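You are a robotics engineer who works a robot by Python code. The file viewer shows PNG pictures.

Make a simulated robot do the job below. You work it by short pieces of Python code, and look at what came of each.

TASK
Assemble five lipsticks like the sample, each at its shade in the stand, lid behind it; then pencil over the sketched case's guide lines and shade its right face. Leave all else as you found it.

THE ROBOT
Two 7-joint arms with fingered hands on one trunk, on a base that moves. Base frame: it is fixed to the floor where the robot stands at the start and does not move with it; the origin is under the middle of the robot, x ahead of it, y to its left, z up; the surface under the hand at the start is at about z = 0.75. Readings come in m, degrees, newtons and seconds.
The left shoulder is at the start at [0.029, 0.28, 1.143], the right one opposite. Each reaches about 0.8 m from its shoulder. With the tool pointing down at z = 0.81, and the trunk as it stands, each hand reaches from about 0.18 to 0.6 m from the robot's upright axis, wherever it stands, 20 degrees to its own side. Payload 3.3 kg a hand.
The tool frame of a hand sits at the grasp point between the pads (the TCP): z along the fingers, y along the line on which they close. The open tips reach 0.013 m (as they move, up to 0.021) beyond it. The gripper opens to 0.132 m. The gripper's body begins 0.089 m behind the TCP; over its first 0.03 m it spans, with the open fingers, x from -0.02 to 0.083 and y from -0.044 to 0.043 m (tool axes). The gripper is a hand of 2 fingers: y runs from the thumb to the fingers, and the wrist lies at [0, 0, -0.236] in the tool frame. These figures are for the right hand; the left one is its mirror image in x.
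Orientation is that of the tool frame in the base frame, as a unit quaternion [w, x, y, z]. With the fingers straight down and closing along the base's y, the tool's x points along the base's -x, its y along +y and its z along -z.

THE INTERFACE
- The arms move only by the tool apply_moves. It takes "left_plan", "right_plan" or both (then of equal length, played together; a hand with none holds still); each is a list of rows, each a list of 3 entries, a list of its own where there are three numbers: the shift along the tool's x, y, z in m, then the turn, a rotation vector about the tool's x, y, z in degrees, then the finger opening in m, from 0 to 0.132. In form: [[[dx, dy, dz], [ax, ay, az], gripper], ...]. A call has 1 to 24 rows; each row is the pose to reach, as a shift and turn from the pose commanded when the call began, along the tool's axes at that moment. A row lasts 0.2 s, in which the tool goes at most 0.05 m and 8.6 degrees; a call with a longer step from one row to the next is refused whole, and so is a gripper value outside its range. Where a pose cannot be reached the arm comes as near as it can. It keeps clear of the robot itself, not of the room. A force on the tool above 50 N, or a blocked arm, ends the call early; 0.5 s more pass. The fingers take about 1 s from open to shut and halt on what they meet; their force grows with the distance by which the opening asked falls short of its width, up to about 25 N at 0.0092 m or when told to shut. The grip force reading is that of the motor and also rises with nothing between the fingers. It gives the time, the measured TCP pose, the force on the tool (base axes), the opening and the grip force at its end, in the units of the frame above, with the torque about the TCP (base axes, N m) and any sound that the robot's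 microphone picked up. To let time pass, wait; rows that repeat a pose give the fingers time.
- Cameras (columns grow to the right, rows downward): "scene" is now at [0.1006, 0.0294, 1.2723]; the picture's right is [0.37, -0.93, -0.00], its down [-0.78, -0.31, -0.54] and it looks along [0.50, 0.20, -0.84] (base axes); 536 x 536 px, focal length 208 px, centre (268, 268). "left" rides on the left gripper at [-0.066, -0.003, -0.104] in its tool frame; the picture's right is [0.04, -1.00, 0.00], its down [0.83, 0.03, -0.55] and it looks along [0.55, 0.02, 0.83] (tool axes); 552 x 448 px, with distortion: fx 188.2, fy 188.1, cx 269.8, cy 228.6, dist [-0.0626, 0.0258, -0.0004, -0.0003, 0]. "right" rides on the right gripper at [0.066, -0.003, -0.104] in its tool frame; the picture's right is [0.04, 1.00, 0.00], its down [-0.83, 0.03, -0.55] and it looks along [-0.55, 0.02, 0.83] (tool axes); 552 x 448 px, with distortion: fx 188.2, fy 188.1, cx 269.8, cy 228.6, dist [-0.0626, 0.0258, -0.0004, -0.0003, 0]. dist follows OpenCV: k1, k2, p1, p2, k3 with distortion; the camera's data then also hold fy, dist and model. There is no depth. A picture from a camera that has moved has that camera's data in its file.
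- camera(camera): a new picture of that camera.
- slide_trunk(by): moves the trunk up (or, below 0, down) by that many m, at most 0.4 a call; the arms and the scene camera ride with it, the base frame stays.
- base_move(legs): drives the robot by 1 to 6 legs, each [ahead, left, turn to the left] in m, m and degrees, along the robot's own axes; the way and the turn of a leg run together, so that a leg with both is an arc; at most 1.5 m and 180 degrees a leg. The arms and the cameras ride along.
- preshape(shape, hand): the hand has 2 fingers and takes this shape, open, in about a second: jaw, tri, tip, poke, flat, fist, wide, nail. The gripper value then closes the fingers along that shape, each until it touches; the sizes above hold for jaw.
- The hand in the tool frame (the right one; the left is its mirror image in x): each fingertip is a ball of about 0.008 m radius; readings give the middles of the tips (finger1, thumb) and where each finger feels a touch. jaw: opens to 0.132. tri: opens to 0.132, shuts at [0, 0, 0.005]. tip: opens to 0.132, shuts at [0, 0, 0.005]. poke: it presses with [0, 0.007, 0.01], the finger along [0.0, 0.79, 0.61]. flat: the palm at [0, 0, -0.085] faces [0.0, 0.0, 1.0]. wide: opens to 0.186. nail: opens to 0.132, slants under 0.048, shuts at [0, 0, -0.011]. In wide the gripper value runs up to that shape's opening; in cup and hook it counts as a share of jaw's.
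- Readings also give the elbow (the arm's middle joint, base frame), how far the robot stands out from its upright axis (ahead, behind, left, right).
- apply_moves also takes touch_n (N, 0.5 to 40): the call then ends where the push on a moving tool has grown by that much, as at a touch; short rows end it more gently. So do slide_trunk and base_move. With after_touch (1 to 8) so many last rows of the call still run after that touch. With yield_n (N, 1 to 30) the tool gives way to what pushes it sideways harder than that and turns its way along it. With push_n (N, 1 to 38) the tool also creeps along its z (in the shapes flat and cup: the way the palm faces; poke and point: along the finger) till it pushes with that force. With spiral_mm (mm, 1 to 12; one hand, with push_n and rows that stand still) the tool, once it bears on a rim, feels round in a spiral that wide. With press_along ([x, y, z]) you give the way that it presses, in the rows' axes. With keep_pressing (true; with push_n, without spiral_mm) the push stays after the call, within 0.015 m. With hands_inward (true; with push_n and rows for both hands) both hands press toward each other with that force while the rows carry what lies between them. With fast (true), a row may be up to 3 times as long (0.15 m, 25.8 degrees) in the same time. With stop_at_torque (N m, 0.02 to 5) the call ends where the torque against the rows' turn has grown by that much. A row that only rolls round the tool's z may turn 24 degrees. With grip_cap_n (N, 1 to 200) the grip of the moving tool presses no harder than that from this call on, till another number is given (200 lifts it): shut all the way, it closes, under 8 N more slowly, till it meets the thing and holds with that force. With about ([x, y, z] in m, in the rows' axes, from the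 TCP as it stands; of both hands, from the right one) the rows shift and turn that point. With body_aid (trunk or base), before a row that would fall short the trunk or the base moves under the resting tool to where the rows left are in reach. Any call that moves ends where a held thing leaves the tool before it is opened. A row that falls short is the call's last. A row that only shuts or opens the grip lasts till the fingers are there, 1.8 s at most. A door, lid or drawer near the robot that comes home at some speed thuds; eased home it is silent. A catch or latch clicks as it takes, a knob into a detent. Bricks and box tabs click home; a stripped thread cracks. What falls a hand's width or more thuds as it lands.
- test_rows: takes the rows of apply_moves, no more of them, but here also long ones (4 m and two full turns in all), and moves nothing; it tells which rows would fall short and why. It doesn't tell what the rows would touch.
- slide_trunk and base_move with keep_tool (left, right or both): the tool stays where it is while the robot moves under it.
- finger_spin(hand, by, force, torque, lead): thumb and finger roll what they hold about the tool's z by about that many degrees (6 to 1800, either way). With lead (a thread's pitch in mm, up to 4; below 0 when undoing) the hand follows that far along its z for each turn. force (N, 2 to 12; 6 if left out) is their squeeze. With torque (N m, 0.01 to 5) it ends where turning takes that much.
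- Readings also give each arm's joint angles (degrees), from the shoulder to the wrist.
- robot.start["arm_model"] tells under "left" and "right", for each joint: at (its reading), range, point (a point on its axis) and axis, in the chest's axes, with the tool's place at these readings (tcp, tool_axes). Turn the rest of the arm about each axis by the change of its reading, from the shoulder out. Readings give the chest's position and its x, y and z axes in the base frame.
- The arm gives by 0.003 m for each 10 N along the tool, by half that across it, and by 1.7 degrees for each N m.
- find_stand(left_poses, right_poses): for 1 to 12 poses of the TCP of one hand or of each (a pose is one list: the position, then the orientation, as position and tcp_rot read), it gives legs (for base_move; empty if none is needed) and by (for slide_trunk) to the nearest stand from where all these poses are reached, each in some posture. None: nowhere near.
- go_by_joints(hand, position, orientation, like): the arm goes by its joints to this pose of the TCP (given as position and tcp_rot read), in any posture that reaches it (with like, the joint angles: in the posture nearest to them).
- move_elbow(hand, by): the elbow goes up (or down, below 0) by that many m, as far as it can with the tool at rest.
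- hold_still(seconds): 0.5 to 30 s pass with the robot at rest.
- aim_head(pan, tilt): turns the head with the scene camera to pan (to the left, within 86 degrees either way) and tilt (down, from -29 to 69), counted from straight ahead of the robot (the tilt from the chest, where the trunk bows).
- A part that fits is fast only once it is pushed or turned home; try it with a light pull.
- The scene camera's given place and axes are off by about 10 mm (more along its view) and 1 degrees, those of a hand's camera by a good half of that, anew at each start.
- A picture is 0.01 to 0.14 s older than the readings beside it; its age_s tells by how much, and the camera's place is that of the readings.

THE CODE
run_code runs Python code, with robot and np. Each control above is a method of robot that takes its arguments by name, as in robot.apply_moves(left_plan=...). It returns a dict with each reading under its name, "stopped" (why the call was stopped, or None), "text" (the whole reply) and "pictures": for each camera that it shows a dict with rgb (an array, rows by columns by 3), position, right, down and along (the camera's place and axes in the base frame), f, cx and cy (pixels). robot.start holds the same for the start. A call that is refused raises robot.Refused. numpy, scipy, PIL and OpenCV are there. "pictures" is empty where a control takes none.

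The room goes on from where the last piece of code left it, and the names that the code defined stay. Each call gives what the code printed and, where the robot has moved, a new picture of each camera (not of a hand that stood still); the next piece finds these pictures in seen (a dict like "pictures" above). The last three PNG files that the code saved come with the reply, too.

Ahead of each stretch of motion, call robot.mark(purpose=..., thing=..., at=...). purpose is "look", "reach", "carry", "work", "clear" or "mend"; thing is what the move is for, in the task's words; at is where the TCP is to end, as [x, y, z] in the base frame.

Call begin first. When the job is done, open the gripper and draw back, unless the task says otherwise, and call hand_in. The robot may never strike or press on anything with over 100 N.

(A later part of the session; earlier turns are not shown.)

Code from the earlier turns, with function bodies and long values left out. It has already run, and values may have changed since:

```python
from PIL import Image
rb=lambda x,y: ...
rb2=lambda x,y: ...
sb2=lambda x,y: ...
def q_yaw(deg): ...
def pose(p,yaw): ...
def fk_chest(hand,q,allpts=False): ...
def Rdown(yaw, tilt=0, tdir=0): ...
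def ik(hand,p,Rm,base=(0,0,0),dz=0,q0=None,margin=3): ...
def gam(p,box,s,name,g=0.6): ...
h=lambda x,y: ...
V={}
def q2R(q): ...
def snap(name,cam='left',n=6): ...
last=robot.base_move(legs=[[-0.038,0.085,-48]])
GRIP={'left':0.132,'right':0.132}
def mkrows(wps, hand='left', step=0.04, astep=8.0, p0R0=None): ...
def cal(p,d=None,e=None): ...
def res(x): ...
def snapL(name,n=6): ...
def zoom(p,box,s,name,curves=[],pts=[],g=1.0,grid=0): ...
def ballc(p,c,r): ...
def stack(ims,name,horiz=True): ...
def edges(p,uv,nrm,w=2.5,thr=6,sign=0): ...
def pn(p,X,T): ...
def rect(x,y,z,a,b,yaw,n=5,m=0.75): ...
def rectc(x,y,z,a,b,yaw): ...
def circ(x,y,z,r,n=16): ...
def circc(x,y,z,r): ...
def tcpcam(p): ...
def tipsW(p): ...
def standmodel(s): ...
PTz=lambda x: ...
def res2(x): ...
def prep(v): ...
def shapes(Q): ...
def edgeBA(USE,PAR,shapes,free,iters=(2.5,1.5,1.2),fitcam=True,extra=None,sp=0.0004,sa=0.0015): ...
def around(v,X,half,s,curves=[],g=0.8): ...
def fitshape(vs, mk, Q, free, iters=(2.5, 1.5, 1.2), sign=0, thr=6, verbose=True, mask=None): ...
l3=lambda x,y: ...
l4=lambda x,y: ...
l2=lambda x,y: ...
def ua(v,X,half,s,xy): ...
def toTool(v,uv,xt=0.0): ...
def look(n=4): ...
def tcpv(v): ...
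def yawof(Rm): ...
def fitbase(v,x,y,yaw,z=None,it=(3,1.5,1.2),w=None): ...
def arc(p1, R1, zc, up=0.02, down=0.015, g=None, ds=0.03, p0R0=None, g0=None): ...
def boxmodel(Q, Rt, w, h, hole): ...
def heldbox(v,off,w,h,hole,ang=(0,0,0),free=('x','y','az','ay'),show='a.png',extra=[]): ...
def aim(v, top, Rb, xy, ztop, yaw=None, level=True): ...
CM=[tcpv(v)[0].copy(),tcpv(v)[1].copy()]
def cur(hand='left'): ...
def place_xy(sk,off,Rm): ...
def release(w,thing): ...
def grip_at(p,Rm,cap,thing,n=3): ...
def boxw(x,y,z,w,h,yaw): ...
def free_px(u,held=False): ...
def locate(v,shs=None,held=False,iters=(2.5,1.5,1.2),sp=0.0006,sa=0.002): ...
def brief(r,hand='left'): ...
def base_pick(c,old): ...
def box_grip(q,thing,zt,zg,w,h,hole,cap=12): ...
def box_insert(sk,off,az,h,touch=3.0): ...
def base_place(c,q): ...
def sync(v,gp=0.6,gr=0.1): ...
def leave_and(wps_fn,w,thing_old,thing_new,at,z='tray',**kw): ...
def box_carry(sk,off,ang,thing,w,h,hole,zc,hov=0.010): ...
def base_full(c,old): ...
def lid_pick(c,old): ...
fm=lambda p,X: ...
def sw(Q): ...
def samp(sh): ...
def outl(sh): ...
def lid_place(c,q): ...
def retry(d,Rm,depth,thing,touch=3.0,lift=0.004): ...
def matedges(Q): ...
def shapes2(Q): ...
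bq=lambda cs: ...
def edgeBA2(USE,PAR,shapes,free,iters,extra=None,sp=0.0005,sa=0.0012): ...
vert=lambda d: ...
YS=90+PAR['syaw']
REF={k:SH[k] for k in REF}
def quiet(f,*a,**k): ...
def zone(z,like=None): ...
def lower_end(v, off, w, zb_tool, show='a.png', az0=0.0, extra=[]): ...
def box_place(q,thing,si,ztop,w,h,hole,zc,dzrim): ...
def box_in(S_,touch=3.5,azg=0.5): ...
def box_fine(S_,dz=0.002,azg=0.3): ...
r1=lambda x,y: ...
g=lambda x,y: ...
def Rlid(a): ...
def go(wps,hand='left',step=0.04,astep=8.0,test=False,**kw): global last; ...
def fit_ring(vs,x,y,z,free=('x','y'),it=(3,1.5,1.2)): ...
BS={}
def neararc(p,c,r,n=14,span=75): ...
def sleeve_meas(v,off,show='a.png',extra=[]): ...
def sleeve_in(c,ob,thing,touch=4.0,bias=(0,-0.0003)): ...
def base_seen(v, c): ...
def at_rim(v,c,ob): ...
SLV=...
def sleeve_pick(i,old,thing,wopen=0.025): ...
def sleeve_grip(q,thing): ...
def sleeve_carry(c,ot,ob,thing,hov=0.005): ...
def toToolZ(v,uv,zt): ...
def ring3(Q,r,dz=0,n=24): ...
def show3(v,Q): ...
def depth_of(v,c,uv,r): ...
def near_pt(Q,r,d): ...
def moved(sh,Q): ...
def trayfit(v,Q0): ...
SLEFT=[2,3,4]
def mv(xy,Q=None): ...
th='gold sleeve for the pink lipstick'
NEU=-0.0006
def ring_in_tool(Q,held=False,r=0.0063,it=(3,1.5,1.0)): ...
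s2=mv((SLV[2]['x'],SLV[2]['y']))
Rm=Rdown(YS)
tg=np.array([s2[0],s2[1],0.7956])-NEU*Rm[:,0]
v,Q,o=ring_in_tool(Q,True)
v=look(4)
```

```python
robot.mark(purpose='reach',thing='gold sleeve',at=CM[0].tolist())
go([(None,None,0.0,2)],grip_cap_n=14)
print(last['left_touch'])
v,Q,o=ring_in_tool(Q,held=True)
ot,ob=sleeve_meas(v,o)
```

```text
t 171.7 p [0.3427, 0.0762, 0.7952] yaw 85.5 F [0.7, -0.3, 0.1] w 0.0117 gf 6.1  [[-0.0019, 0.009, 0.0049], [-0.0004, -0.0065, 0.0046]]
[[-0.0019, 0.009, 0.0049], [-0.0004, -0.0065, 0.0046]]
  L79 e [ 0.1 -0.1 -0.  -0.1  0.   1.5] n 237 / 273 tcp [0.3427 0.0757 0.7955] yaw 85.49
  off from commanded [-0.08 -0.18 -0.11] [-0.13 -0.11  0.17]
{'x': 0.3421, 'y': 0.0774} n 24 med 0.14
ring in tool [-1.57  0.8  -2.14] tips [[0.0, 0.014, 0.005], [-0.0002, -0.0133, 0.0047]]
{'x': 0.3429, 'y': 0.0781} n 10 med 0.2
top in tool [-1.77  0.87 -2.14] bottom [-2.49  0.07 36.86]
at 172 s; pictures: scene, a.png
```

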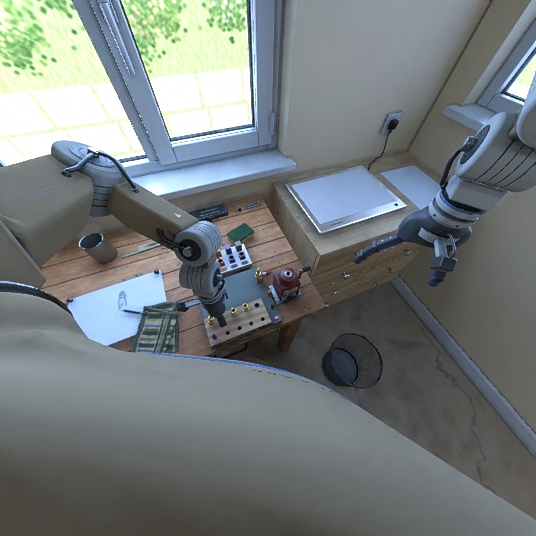

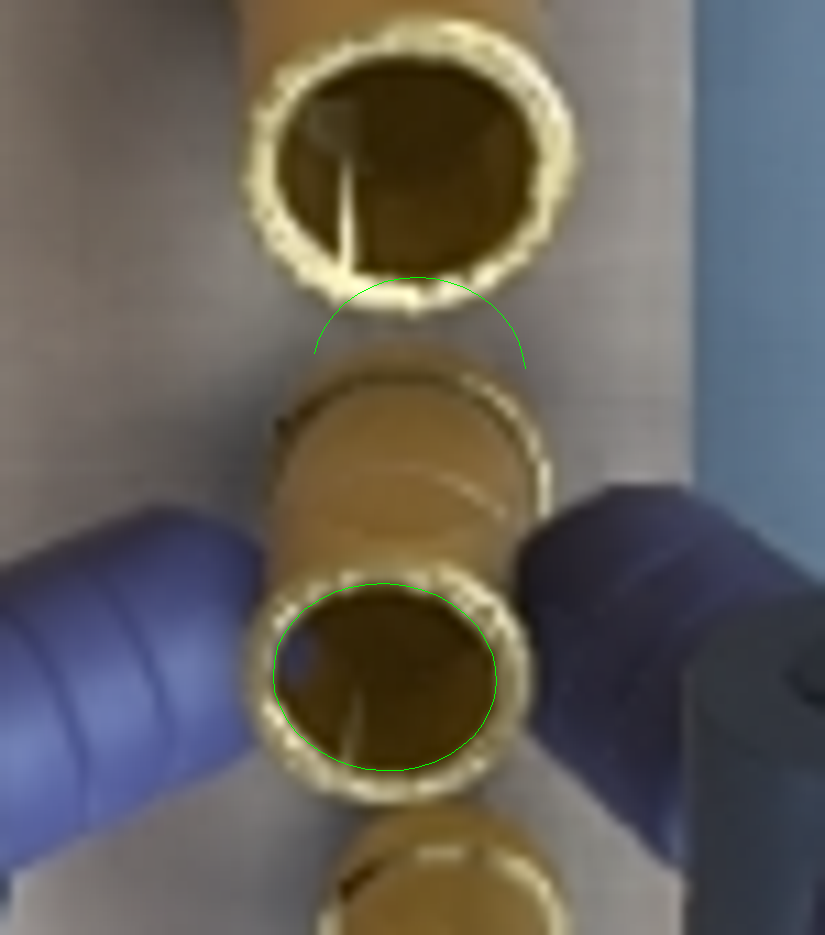

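```python
b=BS['pi']
robot.mark(purpose='carry',thing='gold sleeve for the pink lipstick',at=[b['x'],b['y'],0.815])
go([(CM[0]+[0,0,0.007],None,0.0,2)],grip_cap_n=5)
print(last['left_touch'])
Q['z']=0.7976+0.007
v,Q,o=ring_in_tool(Q,held=True)
zoom(v,(225,165,300,250),11,'a.png',[circc(Q['x'],Q['y'],Q['z'],0.0063)],g=0.85)
```

```text
t 172.5 p [0.3438, 0.0758, 0.8022] yaw 85.5 F [0.4, 0.3, -0.2] w 0.0102 gf 3.1  [[-0.002, 0.0084, 0.0065], [-0.0003, -0.0064, 0.0046]]
[[-0.002, 0.0084, 0.0065], [-0.0003, -0.0064, 0.0046]]
  L80 e [-0.1  0.4 -0.  -0.2 -0.2  1.9] n 255 / 285 tcp [0.3429 0.0763 0.8024] yaw 85.49
  off from commanded [ 0.17  0.54 -0.06] [-0.13 -0.08  0.15]
{'x': 0.3427, 'y': 0.0784} n 23 med 0.19
ring in tool [-2.03  0.43 -2.17] tips [[0.0006, 0.0154, 0.0066], [0.0, -0.0141, 0.0052]]
at 173 s; pictures: scene, left, a.png
```

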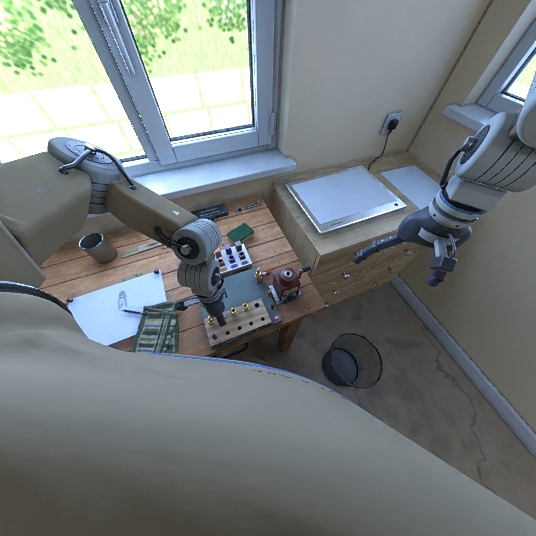

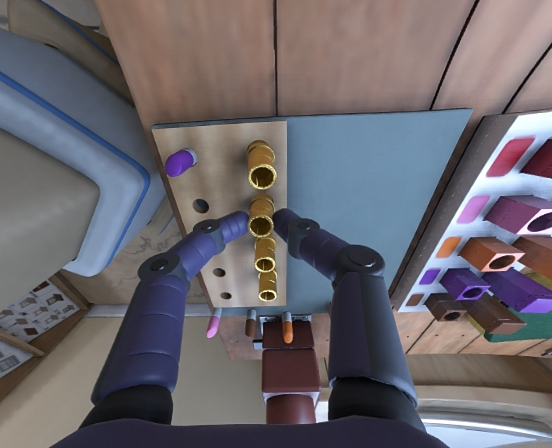

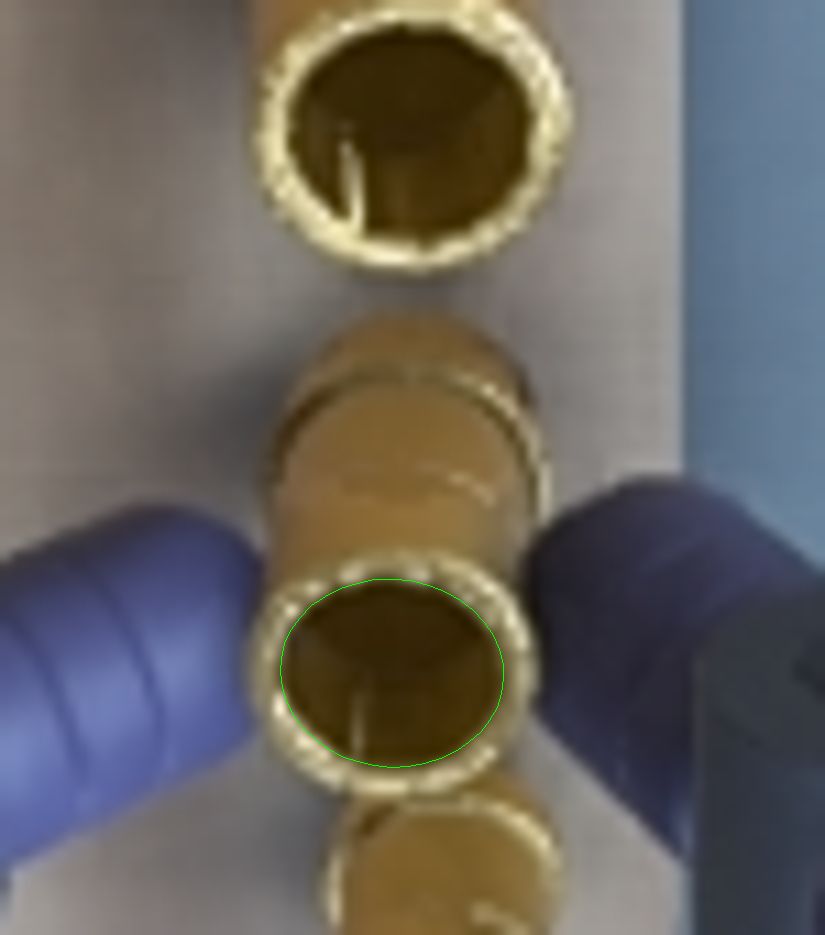

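```python
last=robot.hold_still(seconds=1.0);brief(last,'left')
v,Q,o=ring_in_tool(Q,held=True)
zoom(v,(225,165,300,250),11,'a.png',[circc(Q['x'],Q['y'],Q['z'],0.0063)],g=0.85)
```

```text
t 173.5 p [0.3438, 0.0759, 0.802] yaw 85.5 F [1.0, 0.1, 0.4] w 0.0114 gf 3.3  [[-0.0021, 0.0095, 0.0064], [0.0003, -0.0076, 0.0055]]
  L81 e [-0.1  0.5 -0.1 -0.4 -0.2  1.9] n 257 / 285 tcp [0.343  0.0765 0.8022] yaw 85.47
  off from commanded [ 0.14  0.29 -0.22] [-0.08 -0.09  0.12]
{'x': 0.3426, 'y': 0.0785} n 22 med 0.15
ring in tool [-2.03  0.6  -2.37] tips [[0.0006, 0.0154, 0.0066], [0.0, -0.0141, 0.0052]]
at 174 s; pictures: scene, a.png
```

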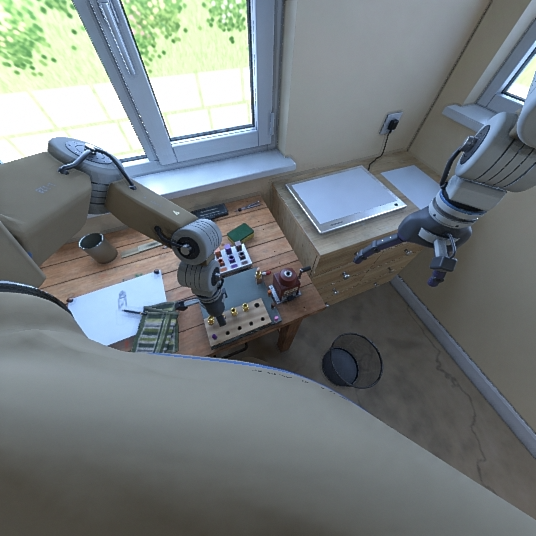

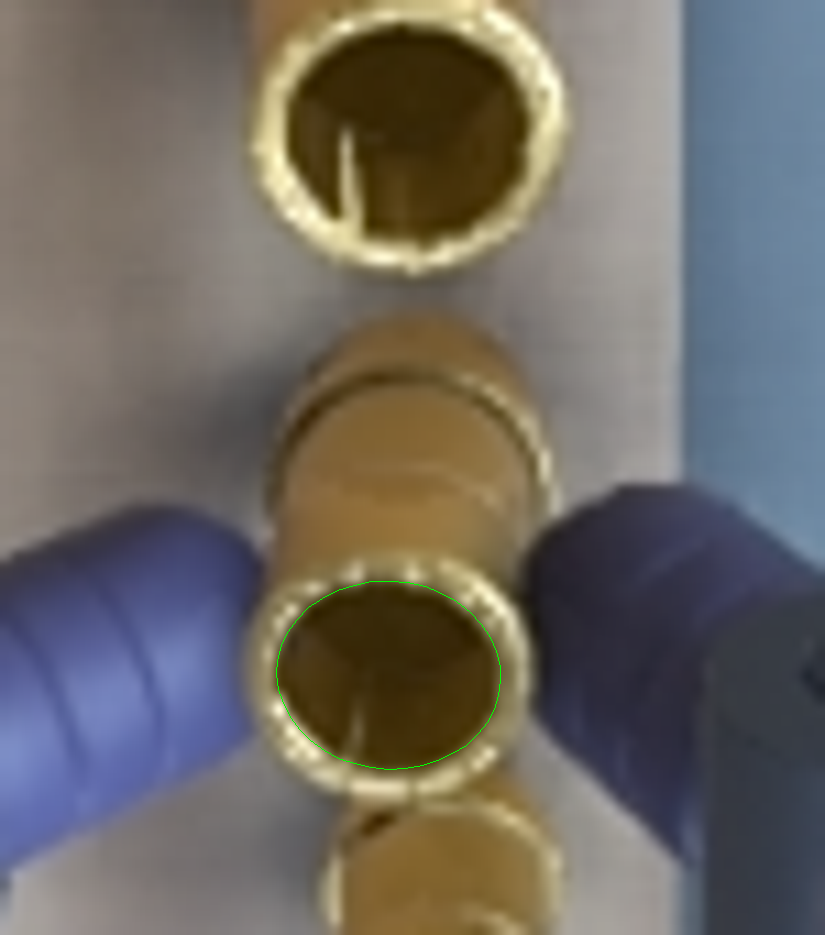

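```python
ot,ob=sleeve_meas(v,o,None)
ob0=np.array([-0.001,0.0002,0.0368])
v,ot,ob=sleeve_carry('pi',ot,ob0,'gold sleeve for the pink lipstick')
```

```text
{'x': 0.343, 'y': 0.0766} n 18 med 0.25
top in tool [-2.24  0.7  -2.37] bottom [-0.15  0.14 36.63]
t 177.1 p [0.5387, 0.0472, 0.8333] yaw 85.5 F [-0.6, 0.3, 0.3] w 0.0115 gf 2.9  [[-0.0008, 0.008, 0.0048], [0.0002, -0.0078, 0.005]]
  L82 e [-0.   0.5  0.3  1.6  1.5  0.2] n 213 / 229 tcp [0.5386 0.0478 0.8341] yaw 85.46
  off from commanded [-1.09  0.07  0.77] [-0.13 -0.11  0.18]
{'x': 0.5388, 'y': 0.049} n 20 med 0.09
top in tool [-2.06  0.78 -2.37] bottom [-1.3  -0.03 36.63]
bottom err [-0.64 -0.46]
at 177 s; pictures: scene, left, a.png
```

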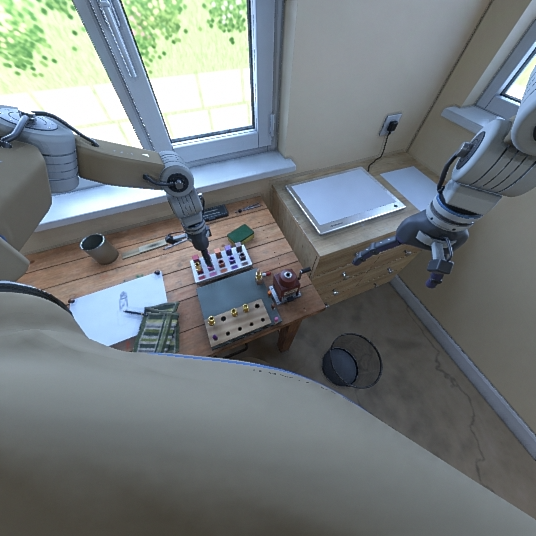

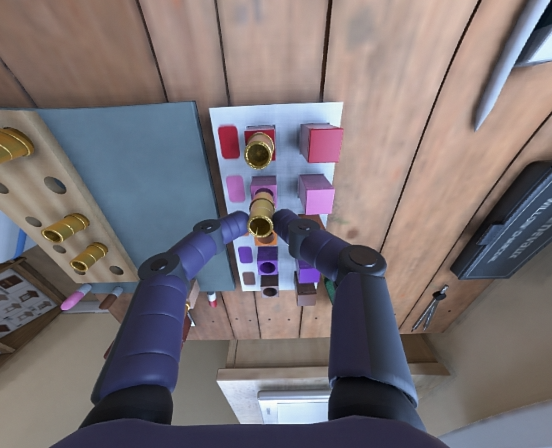

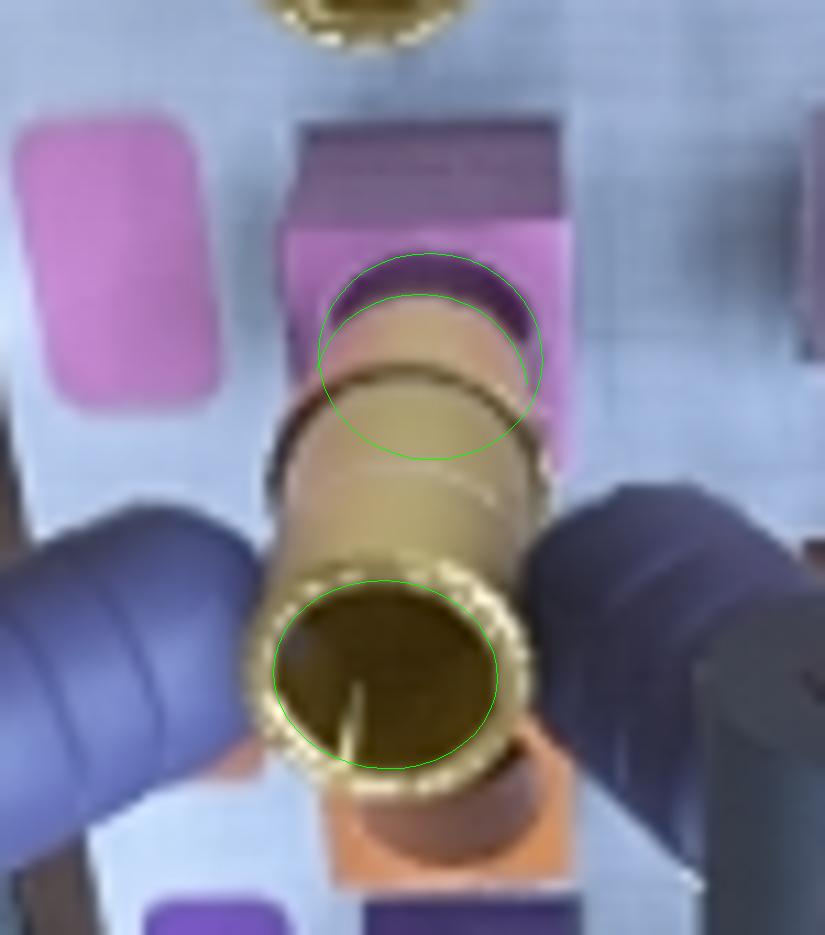

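```python
v,depth=sleeve_in('pi',ob,'gold sleeve into the pink base',touch=4.0,bias=(0,-0.0002))
print(last['text'].split('\n')[0:3], last['stopped'], [l for l in last['text'].split('\n') if 'sound' in l or 'hear' in l])
```

```text
correction [0.22 0.21]
t 179.0 p [0.54, 0.0466, 0.822] yaw 85.5 F [-0.4, 0.3, 0.2] w 0.0114 gf 4.5 STOP stopped in row 7 (left hand): the force on the tool changed by as much as w [[-0.0014, 0.0075, 0.0059], [-0.0004, -0.0078, 0.0047]]
  L83 e [ 0.8 -0.1  0.   0.9  1.7 -0.1] n 210 / 232 tcp [0.5399 0.0465 0.8216] yaw 85.44
  off from commanded [ 0.67 -1.52 -0.35] [-0.11 -0.06  0.14]
depth 7.5 err [ 0.71 -1.79]
['time: 179.0', 'left_position: [0.54, 0.0466, 0.822]', 'left_tcp_rot: [0.001, -0.679, 0.735, -0.002]'] stopped in row 7 (left hand): the force on the tool changed by as much as was asked; the commanded pose now lies on the row's line, as far along as the tool got []
at 179 s; pictures: scene, left, c.png
```

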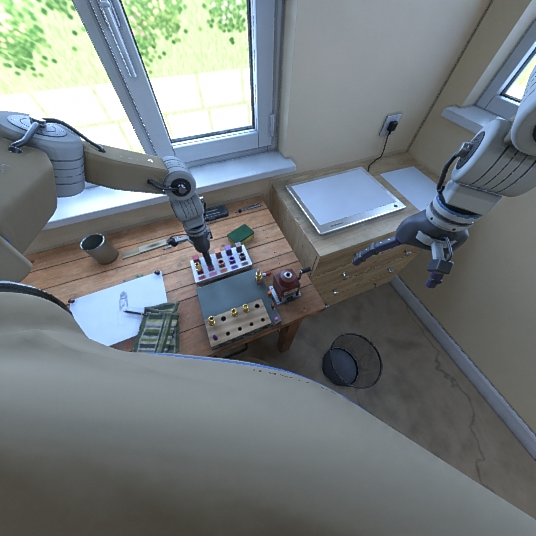

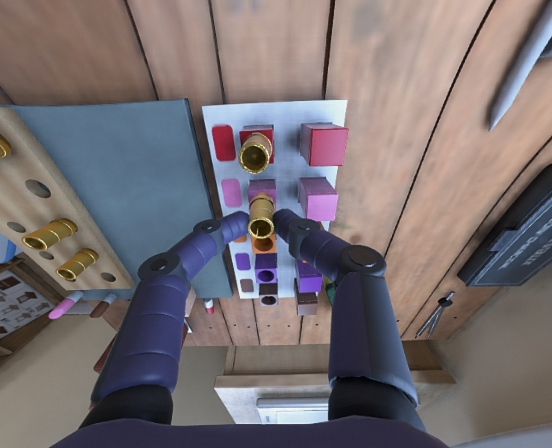

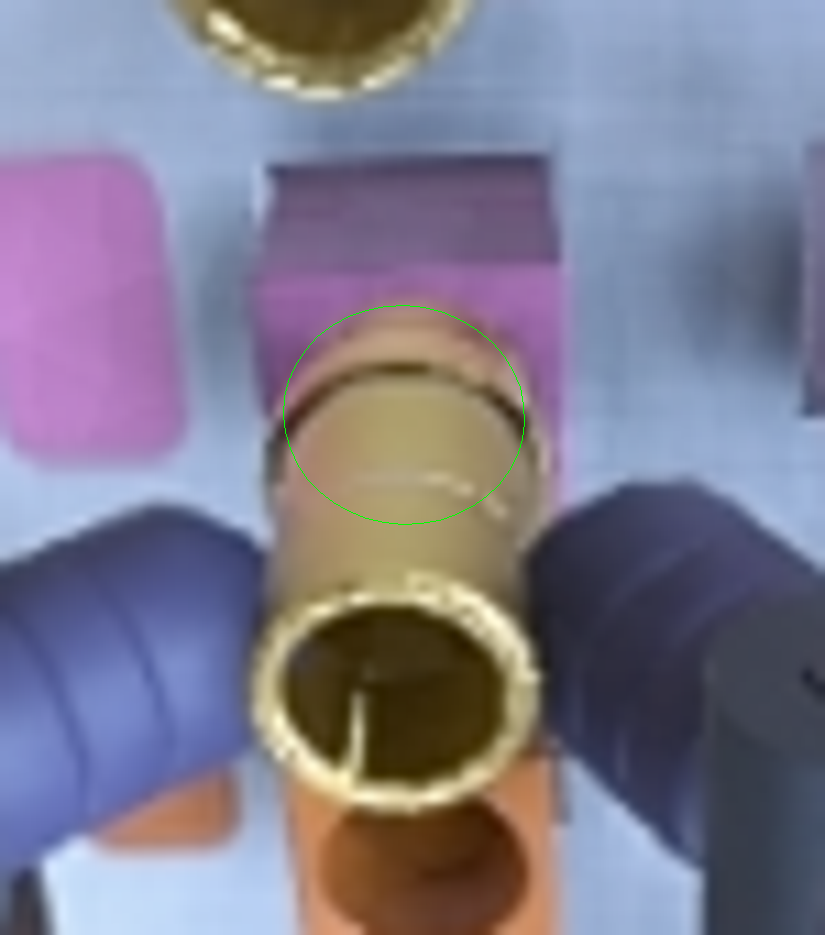

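```python
t,Rt=tcpv(v)
for z0 in (0.825,0.828,0.831):
    q=quiet(fit_ring,[v],0.540,0.049+(z0-0.824)*0.6,z0,('x','y'),(3,1.5,1.0))
    Q2=fitshape([v],lambda Q:[ring3(Q,0.0063)[:2]],dict(x=q['x'],y=q['y'],z=z0,ax=0,ay=0),['x','y','z'],(1.5,1.0),sign=1)
# same for the hover view
t2,Rt2=tcpv('L82')
Q1=fitshape(['L82'],lambda Q:[ring3(Q,0.0063)[:2]],dict(x=0.538,y=0.050,z=0.8365,ax=0,ay=0),['x','y','z'],(2,1.5,1.0),sign=1)
print(t,t2)
a=zoom('L82',(225,165,300,260),9,None,g=0.85);b_=zoom(v,(225,165,300,260),9,None,g=0.85)
im=Image.new('RGB',(a.width*2,a.height));im.paste(a,(0,0));im.paste(b_,(a.width,0));im.save('a.png')
print(last['text'])
```

```text
{'x': 0.5395, 'y': 0.0467, 'z': 0.8232} n 24 med 0.13
{'x': 0.5395, 'y': 0.0467, 'z': 0.8232} n 24 med 0.13
{'x': 0.5395, 'y': 0.0467, 'z': 0.8232} n 24 med 0.13
{'x': 0.5379, 'y': 0.0498, 'z': 0.8366} n 24 med 0.15
[0.5399 0.0465 0.8216] [0.5386 0.0478 0.8341]
time: 179.0
left_position: [0.54, 0.0466, 0.822]
left_tcp_rot: [0.001, -0.679, 0.735, -0.002]
left_contact_force: [-0.4, 0.3, 0.2]
left_ft_torque: [0.05, 0.02, -0.06]
left_gripper_width: 0.0114
left_gripper_force: 4.5
left_shape: jaw
left_fingertips: [[-0.0003, 0.0143, 0.005], [0.0, -0.0141, 0.0052]]
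left_touch: [[-0.0014, 0.0075, 0.0059], [-0.0004, -0.0078, 0.0047]]
left_joint angles: [81.3, 43.9, -114.2, 82.4, -58.7, -3.1, -7.2]
left_elbow: [0.5078, 0.2175, 1.2334]
right_position: [0.1682, -0.2822, 1.0464]
right_tcp_rot: [-0.001, 0.407, 0.913, -0.001]
right_contact_force: [0.2, -0.1, 0.3]
right_ft_torque: [-0.02, 0.02, 0.0]
right_gripper_width: 0.1321
right_gripper_force: 0.0
right_shape: jaw
right_fingertips: [[0.0001, 0.0741, 0.0049], [-0.0003, -0.074, 0.0056]]
right_joint angles: [108.6, 11.2, -100.1, 92.7, -82.7, 17.3, 81.0]
right_elbow: [-0.0323, -0.3394, 1.3677]
left joints allow a turn about the tool's z of: [170.0, -190.0]
trunk travel left (down, up): [-0.564, 0.197]
robot x, y, heading: [-0.0008, 0.09, -48.0]
stands out: [0.447, 0.286, 0.538, 0.366]
chest position: [0.0054, 0.0868, 1.2816]
chest axes: [[0.6686, -0.7435, -0.0127], [0.7436, 0.6687, -0.0012], [0.0094, -0.0087, 0.9999]]
head pan, tilt: [22.0, 57.3]
stopped in row 7 (left hand): the force on the tool changed by as much as was asked; the commanded pose now lies on the row's line, as far along as the tool got
at 179 s; pictures: a.png
```

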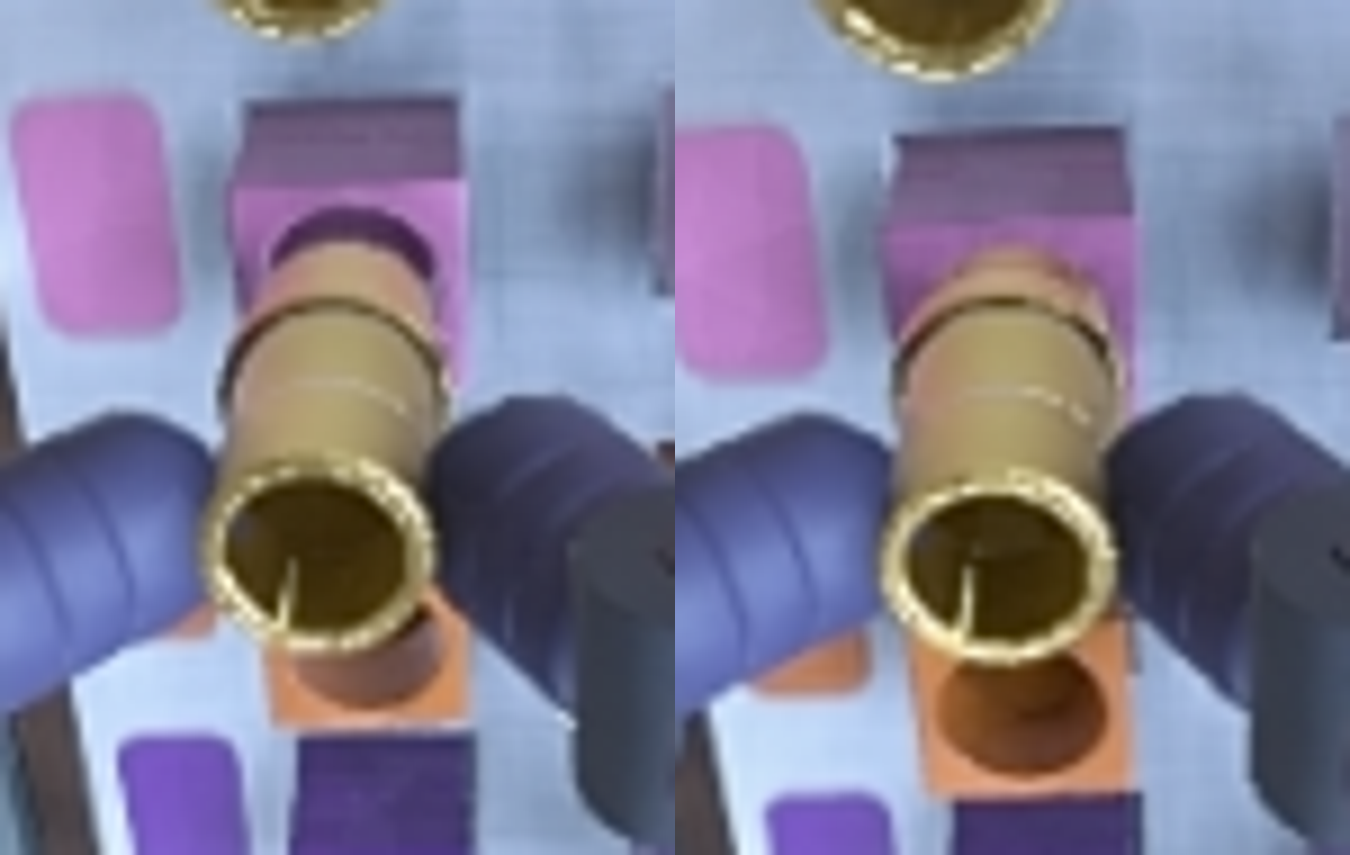

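```python
b=BS['pi']
def ov(v,Qs,box=(238,180,286,245),s=14,g=1.0):
    cv=[]
    for Q in Qs:
        cv+=[np.vstack([a,a[:1]]) for a in (ring3(Q,0.0063,0,40)[0],ring3(Q,0.0092,-0.0235,40)[0],ring3(Q,0.0077,-0.039,40)[0])]
    return zoom(v,box,s,None,cv,g=g)
vv=look(12);V[vv]['e']=V[v]['e']
Qa=dict(x=0.5395,y=0.0470,z=0.8238,ax=4.5,ay=0)
ims=[ov(vv,[]),ov(vv,[Qa])]
im=Image.new('RGB',(ims[0].width*2,ims[0].height));[im.paste(a,(i*a.width,0)) for i,a in enumerate(ims)];im.save('a.png')
s_=snap('S_pi','scene',8);zoom(s_,(185,235,235,285),16,'b.png')
```

```text
at 179 s; pictures: a.png, b.png
```

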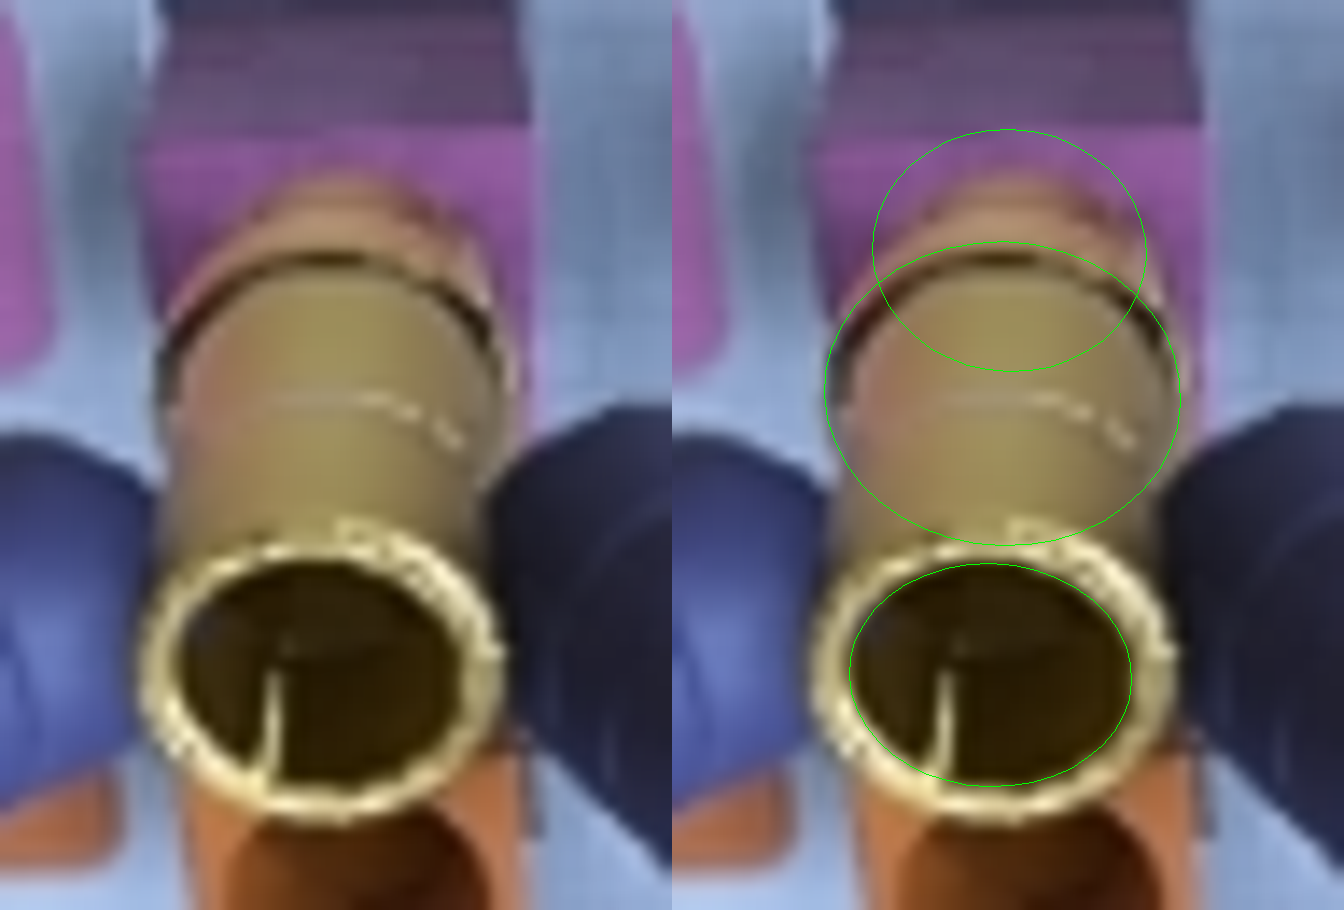

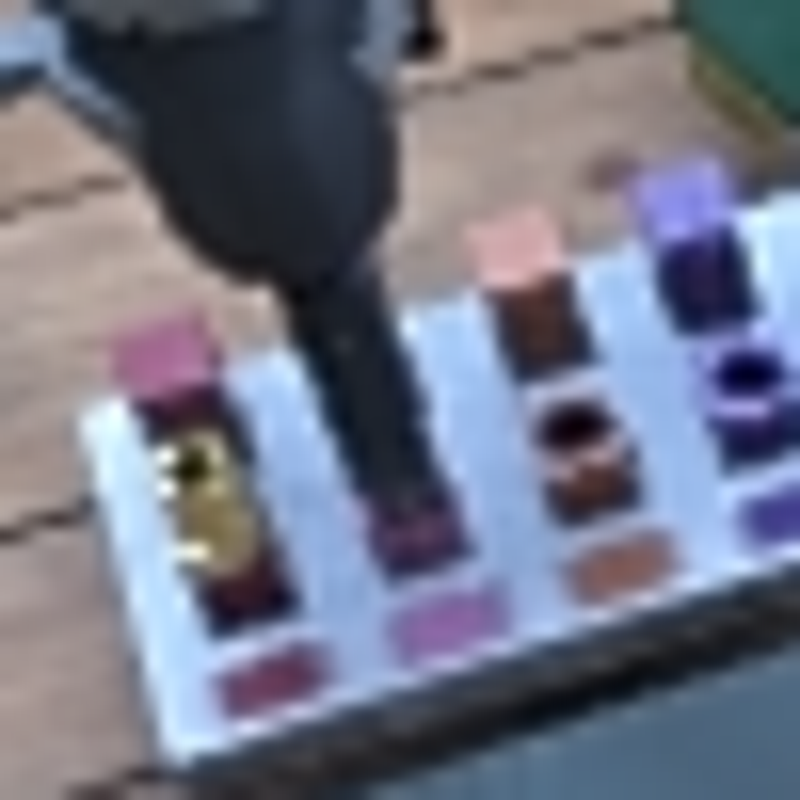

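```python
def sounds(r=None):
    r=last if r is None else r
    return [l for l in r['text'].split('\n') if any(k in l.lower() for k in ('sound','click','snap','thud','hear','crack'))]
p=CM[0]+[-0.0001,0.0018,0]
robot.mark(purpose='work',thing='gold sleeve into the pink base',at=[p[0],p[1],0.815])
go([(p,None,0.0),(np.r_[p[:2],0.8105],None,0.0,5)],touch_n=9,grip_cap_n=12)
print(sounds())
v=look();locate(v,[x for k,x in REF.items() if k not in('Bpi','Cpi')],held=True);sync(v,0.7)
Q2=fitshape([v],lambda Q:[ring3(Q,0.0063)[:2]],dict(x=0.5394,y=0.0495,z=0.8185,ax=0,ay=0),['x','y','z'],(4,2.5,1.5,1.0),sign=1)
ov(v,[dict(x=0.5394,y=0.0495,z=0.8185,ax=0,ay=0)],(230,175,295,260),10).save('a.png')
```

```text
t 180.6 p [0.5404, 0.0492, 0.8142] yaw 85.1 F [-0.6, -0.7, 9.2] w 0.0124 gf 11.8  [[-0.0004, 0.0083, 0.0053], [0.0004, -0.0067, 0.0051]]
    >> heard: snap
['heard: snap']
  L85 e [-0.5 -0.8  0.3 -0.3  1.1  1.6] n 219 / 241 tcp [0.539  0.0478 0.8141] yaw 85.10
  off from commanded [-0.67 -0.92  3.63] [-0.21  0.05 -0.22]
{'x': 0.5388, 'y': 0.0491, 'z': 0.8195} n 23 med 0.14
at 181 s; pictures: scene, left, a.png
```

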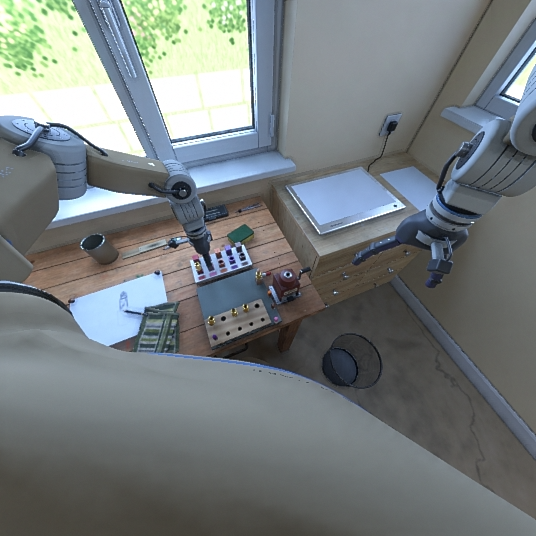

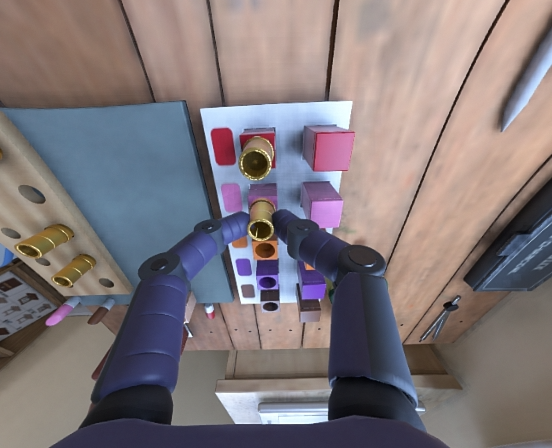

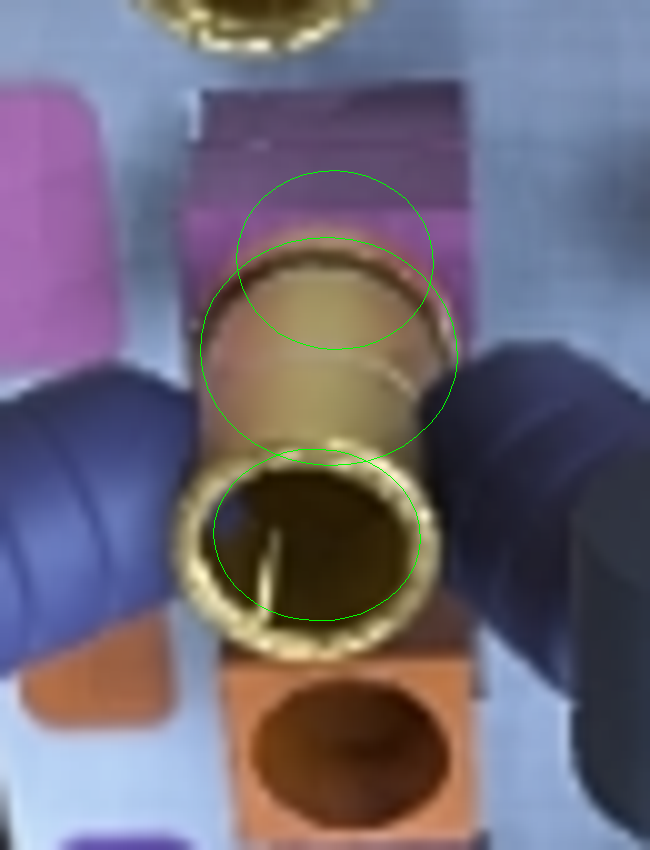

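```python
CM[0][2]=0.8105
REF.pop('Bpi',None);REF.pop('Cpi',None)
if 2 in SLEFT: SLEFT.remove(2)
print(SLEFT,NEU)
def sleeve_pick(i,old,thing,wopen=0.022,xy=None):
    xy=mv((SLV[i]['x'],SLV[i]['y'])) if xy is None else xy;zt=0.7976;Rm=Rdown(YS)
    tgt=place_xy(xy,(NEU,0.0002),Rm)+[0,0,zt-0.0022]
    leave_and(lambda:arc(tgt+[0,0,0.032],Rm,0.845,up=0.006,down=0.01)+[(tgt+[0,0,0.018],Rm,None,3)],wopen,old,thing,tgt)
    v=look();locate(v);sync(v,0.5)
    q=fit_ring([v],xy[0],xy[1],zt,('x','y'));q['moved']=np.hypot(q['x']-xy[0],q['y']-xy[1]);print('moved',q['moved'])
    zoom(v,(150,110,370,300),4.5,'b.png',[circc(q['x'],q['y'],zt,0.0063)]);return dict(x=q['x'],y=q['y'],z=zt,ax=0,ay=0)
Q=sleeve_pick(3,'gold sleeve in the pink base','gold sleeve for the orange lipstick')
```

```text
[3, 4] -0.0006
t 182.7 p [0.5404, 0.0481, 0.815] yaw 85.1 F [0.8, 1.2, 0.0] w 0.0223 gf 0.1  
t 185.4 p [0.3407, 0.0383, 0.8147] yaw 85.1 F [0.2, -0.6, -0.7] w 0.0223 gf 0.0  
  L86 e [-0.3  0.7 -0.2 -0.2  0.1  1.2] n 253 / 272 tcp [0.3399 0.0391 0.8142] yaw 85.03
  off from commanded [-0.28  1.35  0.76] [-0.09 -0.   -0.26]
{'x': 0.3398, 'y': 0.0388} n 24 med 0.28
moved 0.0004122035461421075
at 185 s; pictures: scene, left, b.png
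```

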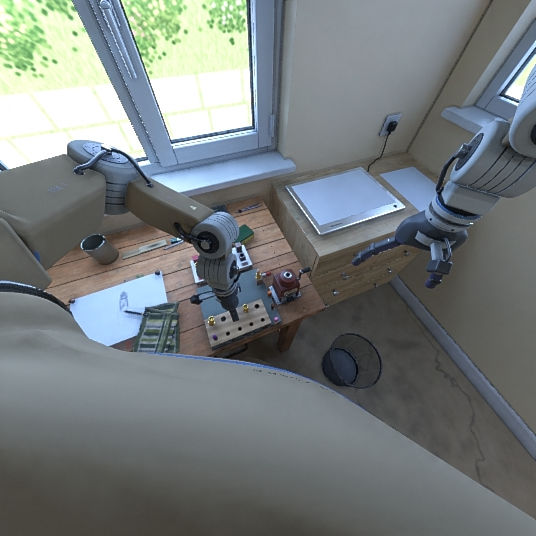

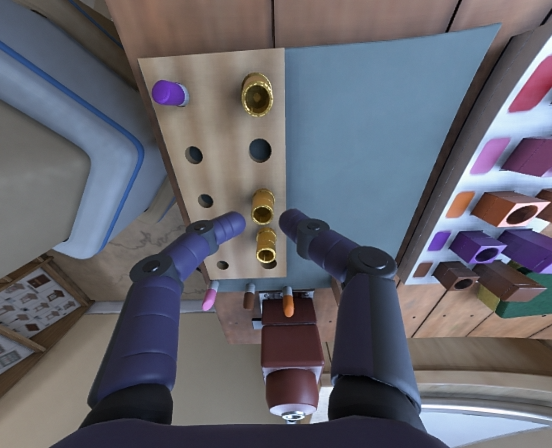

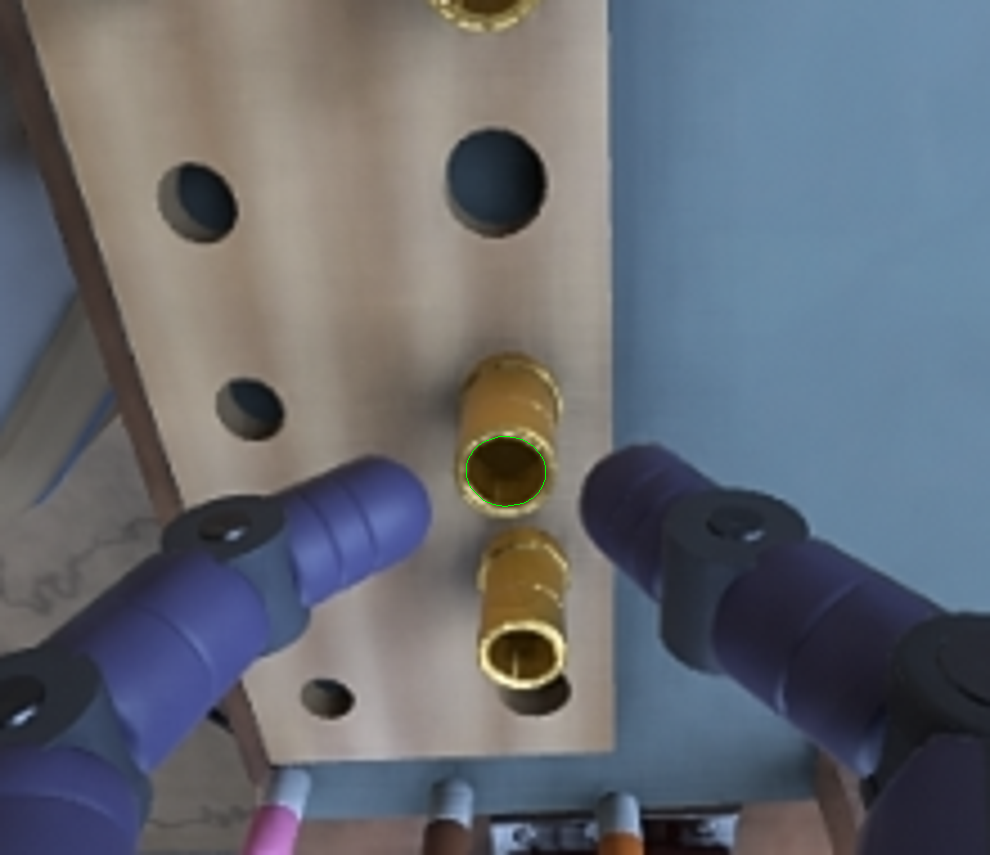

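```python
NEU=-0.0004
def sleeve_down(Q,thing):
    tgt=place_xy((Q['x'],Q['y']),(NEU,0.0002),CM[1])+[0,0,Q['z']-0.0022]
    robot.mark(purpose='reach',thing=thing,at=tgt.tolist())
    go([(tgt+[0,0,0.012],None,None),(tgt,None,None,3)])
    return ring_in_tool(Q)
v,Q,o=sleeve_down(Q,'gold sleeve for the orange lipstick')
```

```text
t 186.5 p [0.3408, 0.0394, 0.7945] yaw 85.1 F [0.4, -0.2, 0.4] w 0.0223 gf 0.1  
  L87 e [-0.2  0.2  0.7  0.6  0.3  0. ] n 211 / 231 tcp [0.3402 0.0388 0.7949] yaw 85.03
  off from commanded [ 0.23  0.47 -0.45] [-0.15 -0.07 -0.23]
{'x': 0.3396, 'y': 0.0387} n 24 med 0.14
ring in tool [ 0.13  0.54 -2.65] tips [[-0.0003, 0.0189, 0.0054], [-0.0001, -0.0191, 0.0049]]
at 187 s; pictures: scene, left
```

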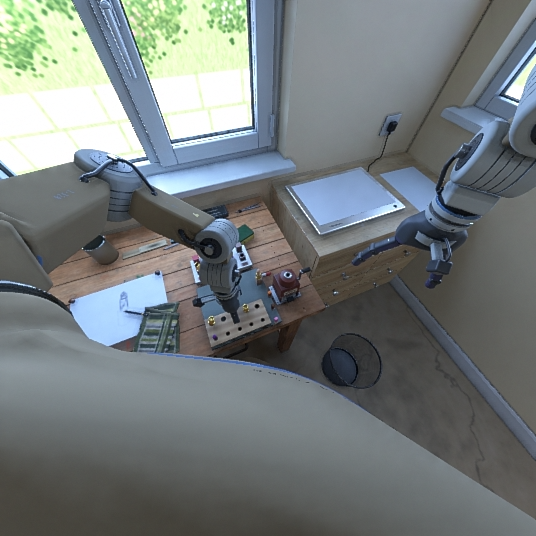

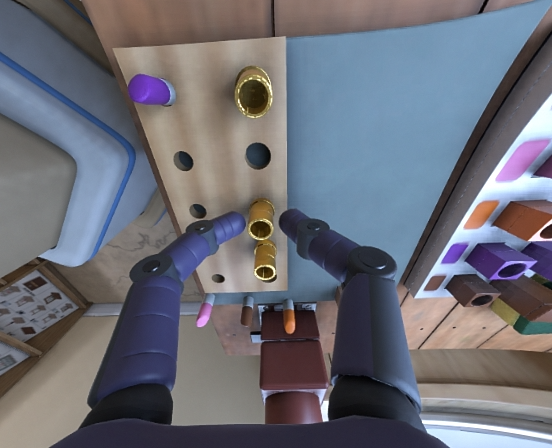

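```python
def sleeve_close(Q,o,k=0.6):
    d=CM[1]@np.array([o[0]-NEU,o[1]-0.0002,0])*k;d[2]=0
    go([(CM[0]+d,None,0.0)],grip_cap_n=5)
    return ring_in_tool(Q,held=True)
v,Q,o=sleeve_close(Q,o)
zoom(v,(225,165,300,250),11,'a.png',[circc(Q['x'],Q['y'],Q['z'],0.0063)],g=0.85)
```

```text
t 187.5 p [0.3407, 0.0394, 0.7948] yaw 85.1 F [0.0, -0.4, -0.8] w 0.0147 gf 5.1  [[0.0016, 0.0075, 0.0051], [0.0009, -0.0087, 0.0041]]
  L88 e [-0.2  0.2  0.7  0.6  0.5  0.1] n 208 / 230 tcp [0.3401 0.0388 0.7952] yaw 85.02
  off from commanded [0.21 0.46 0.13] [-0.18 -0.04 -0.22]
{'x': 0.3411, 'y': 0.0377} n 24 med 0.12
ring in tool [ 1.02 -1.07 -2.38] tips [[-0.0002, 0.0135, 0.0045], [-0.0008, -0.0138, 0.0041]]
at 188 s; pictures: scene, left, a.png
```

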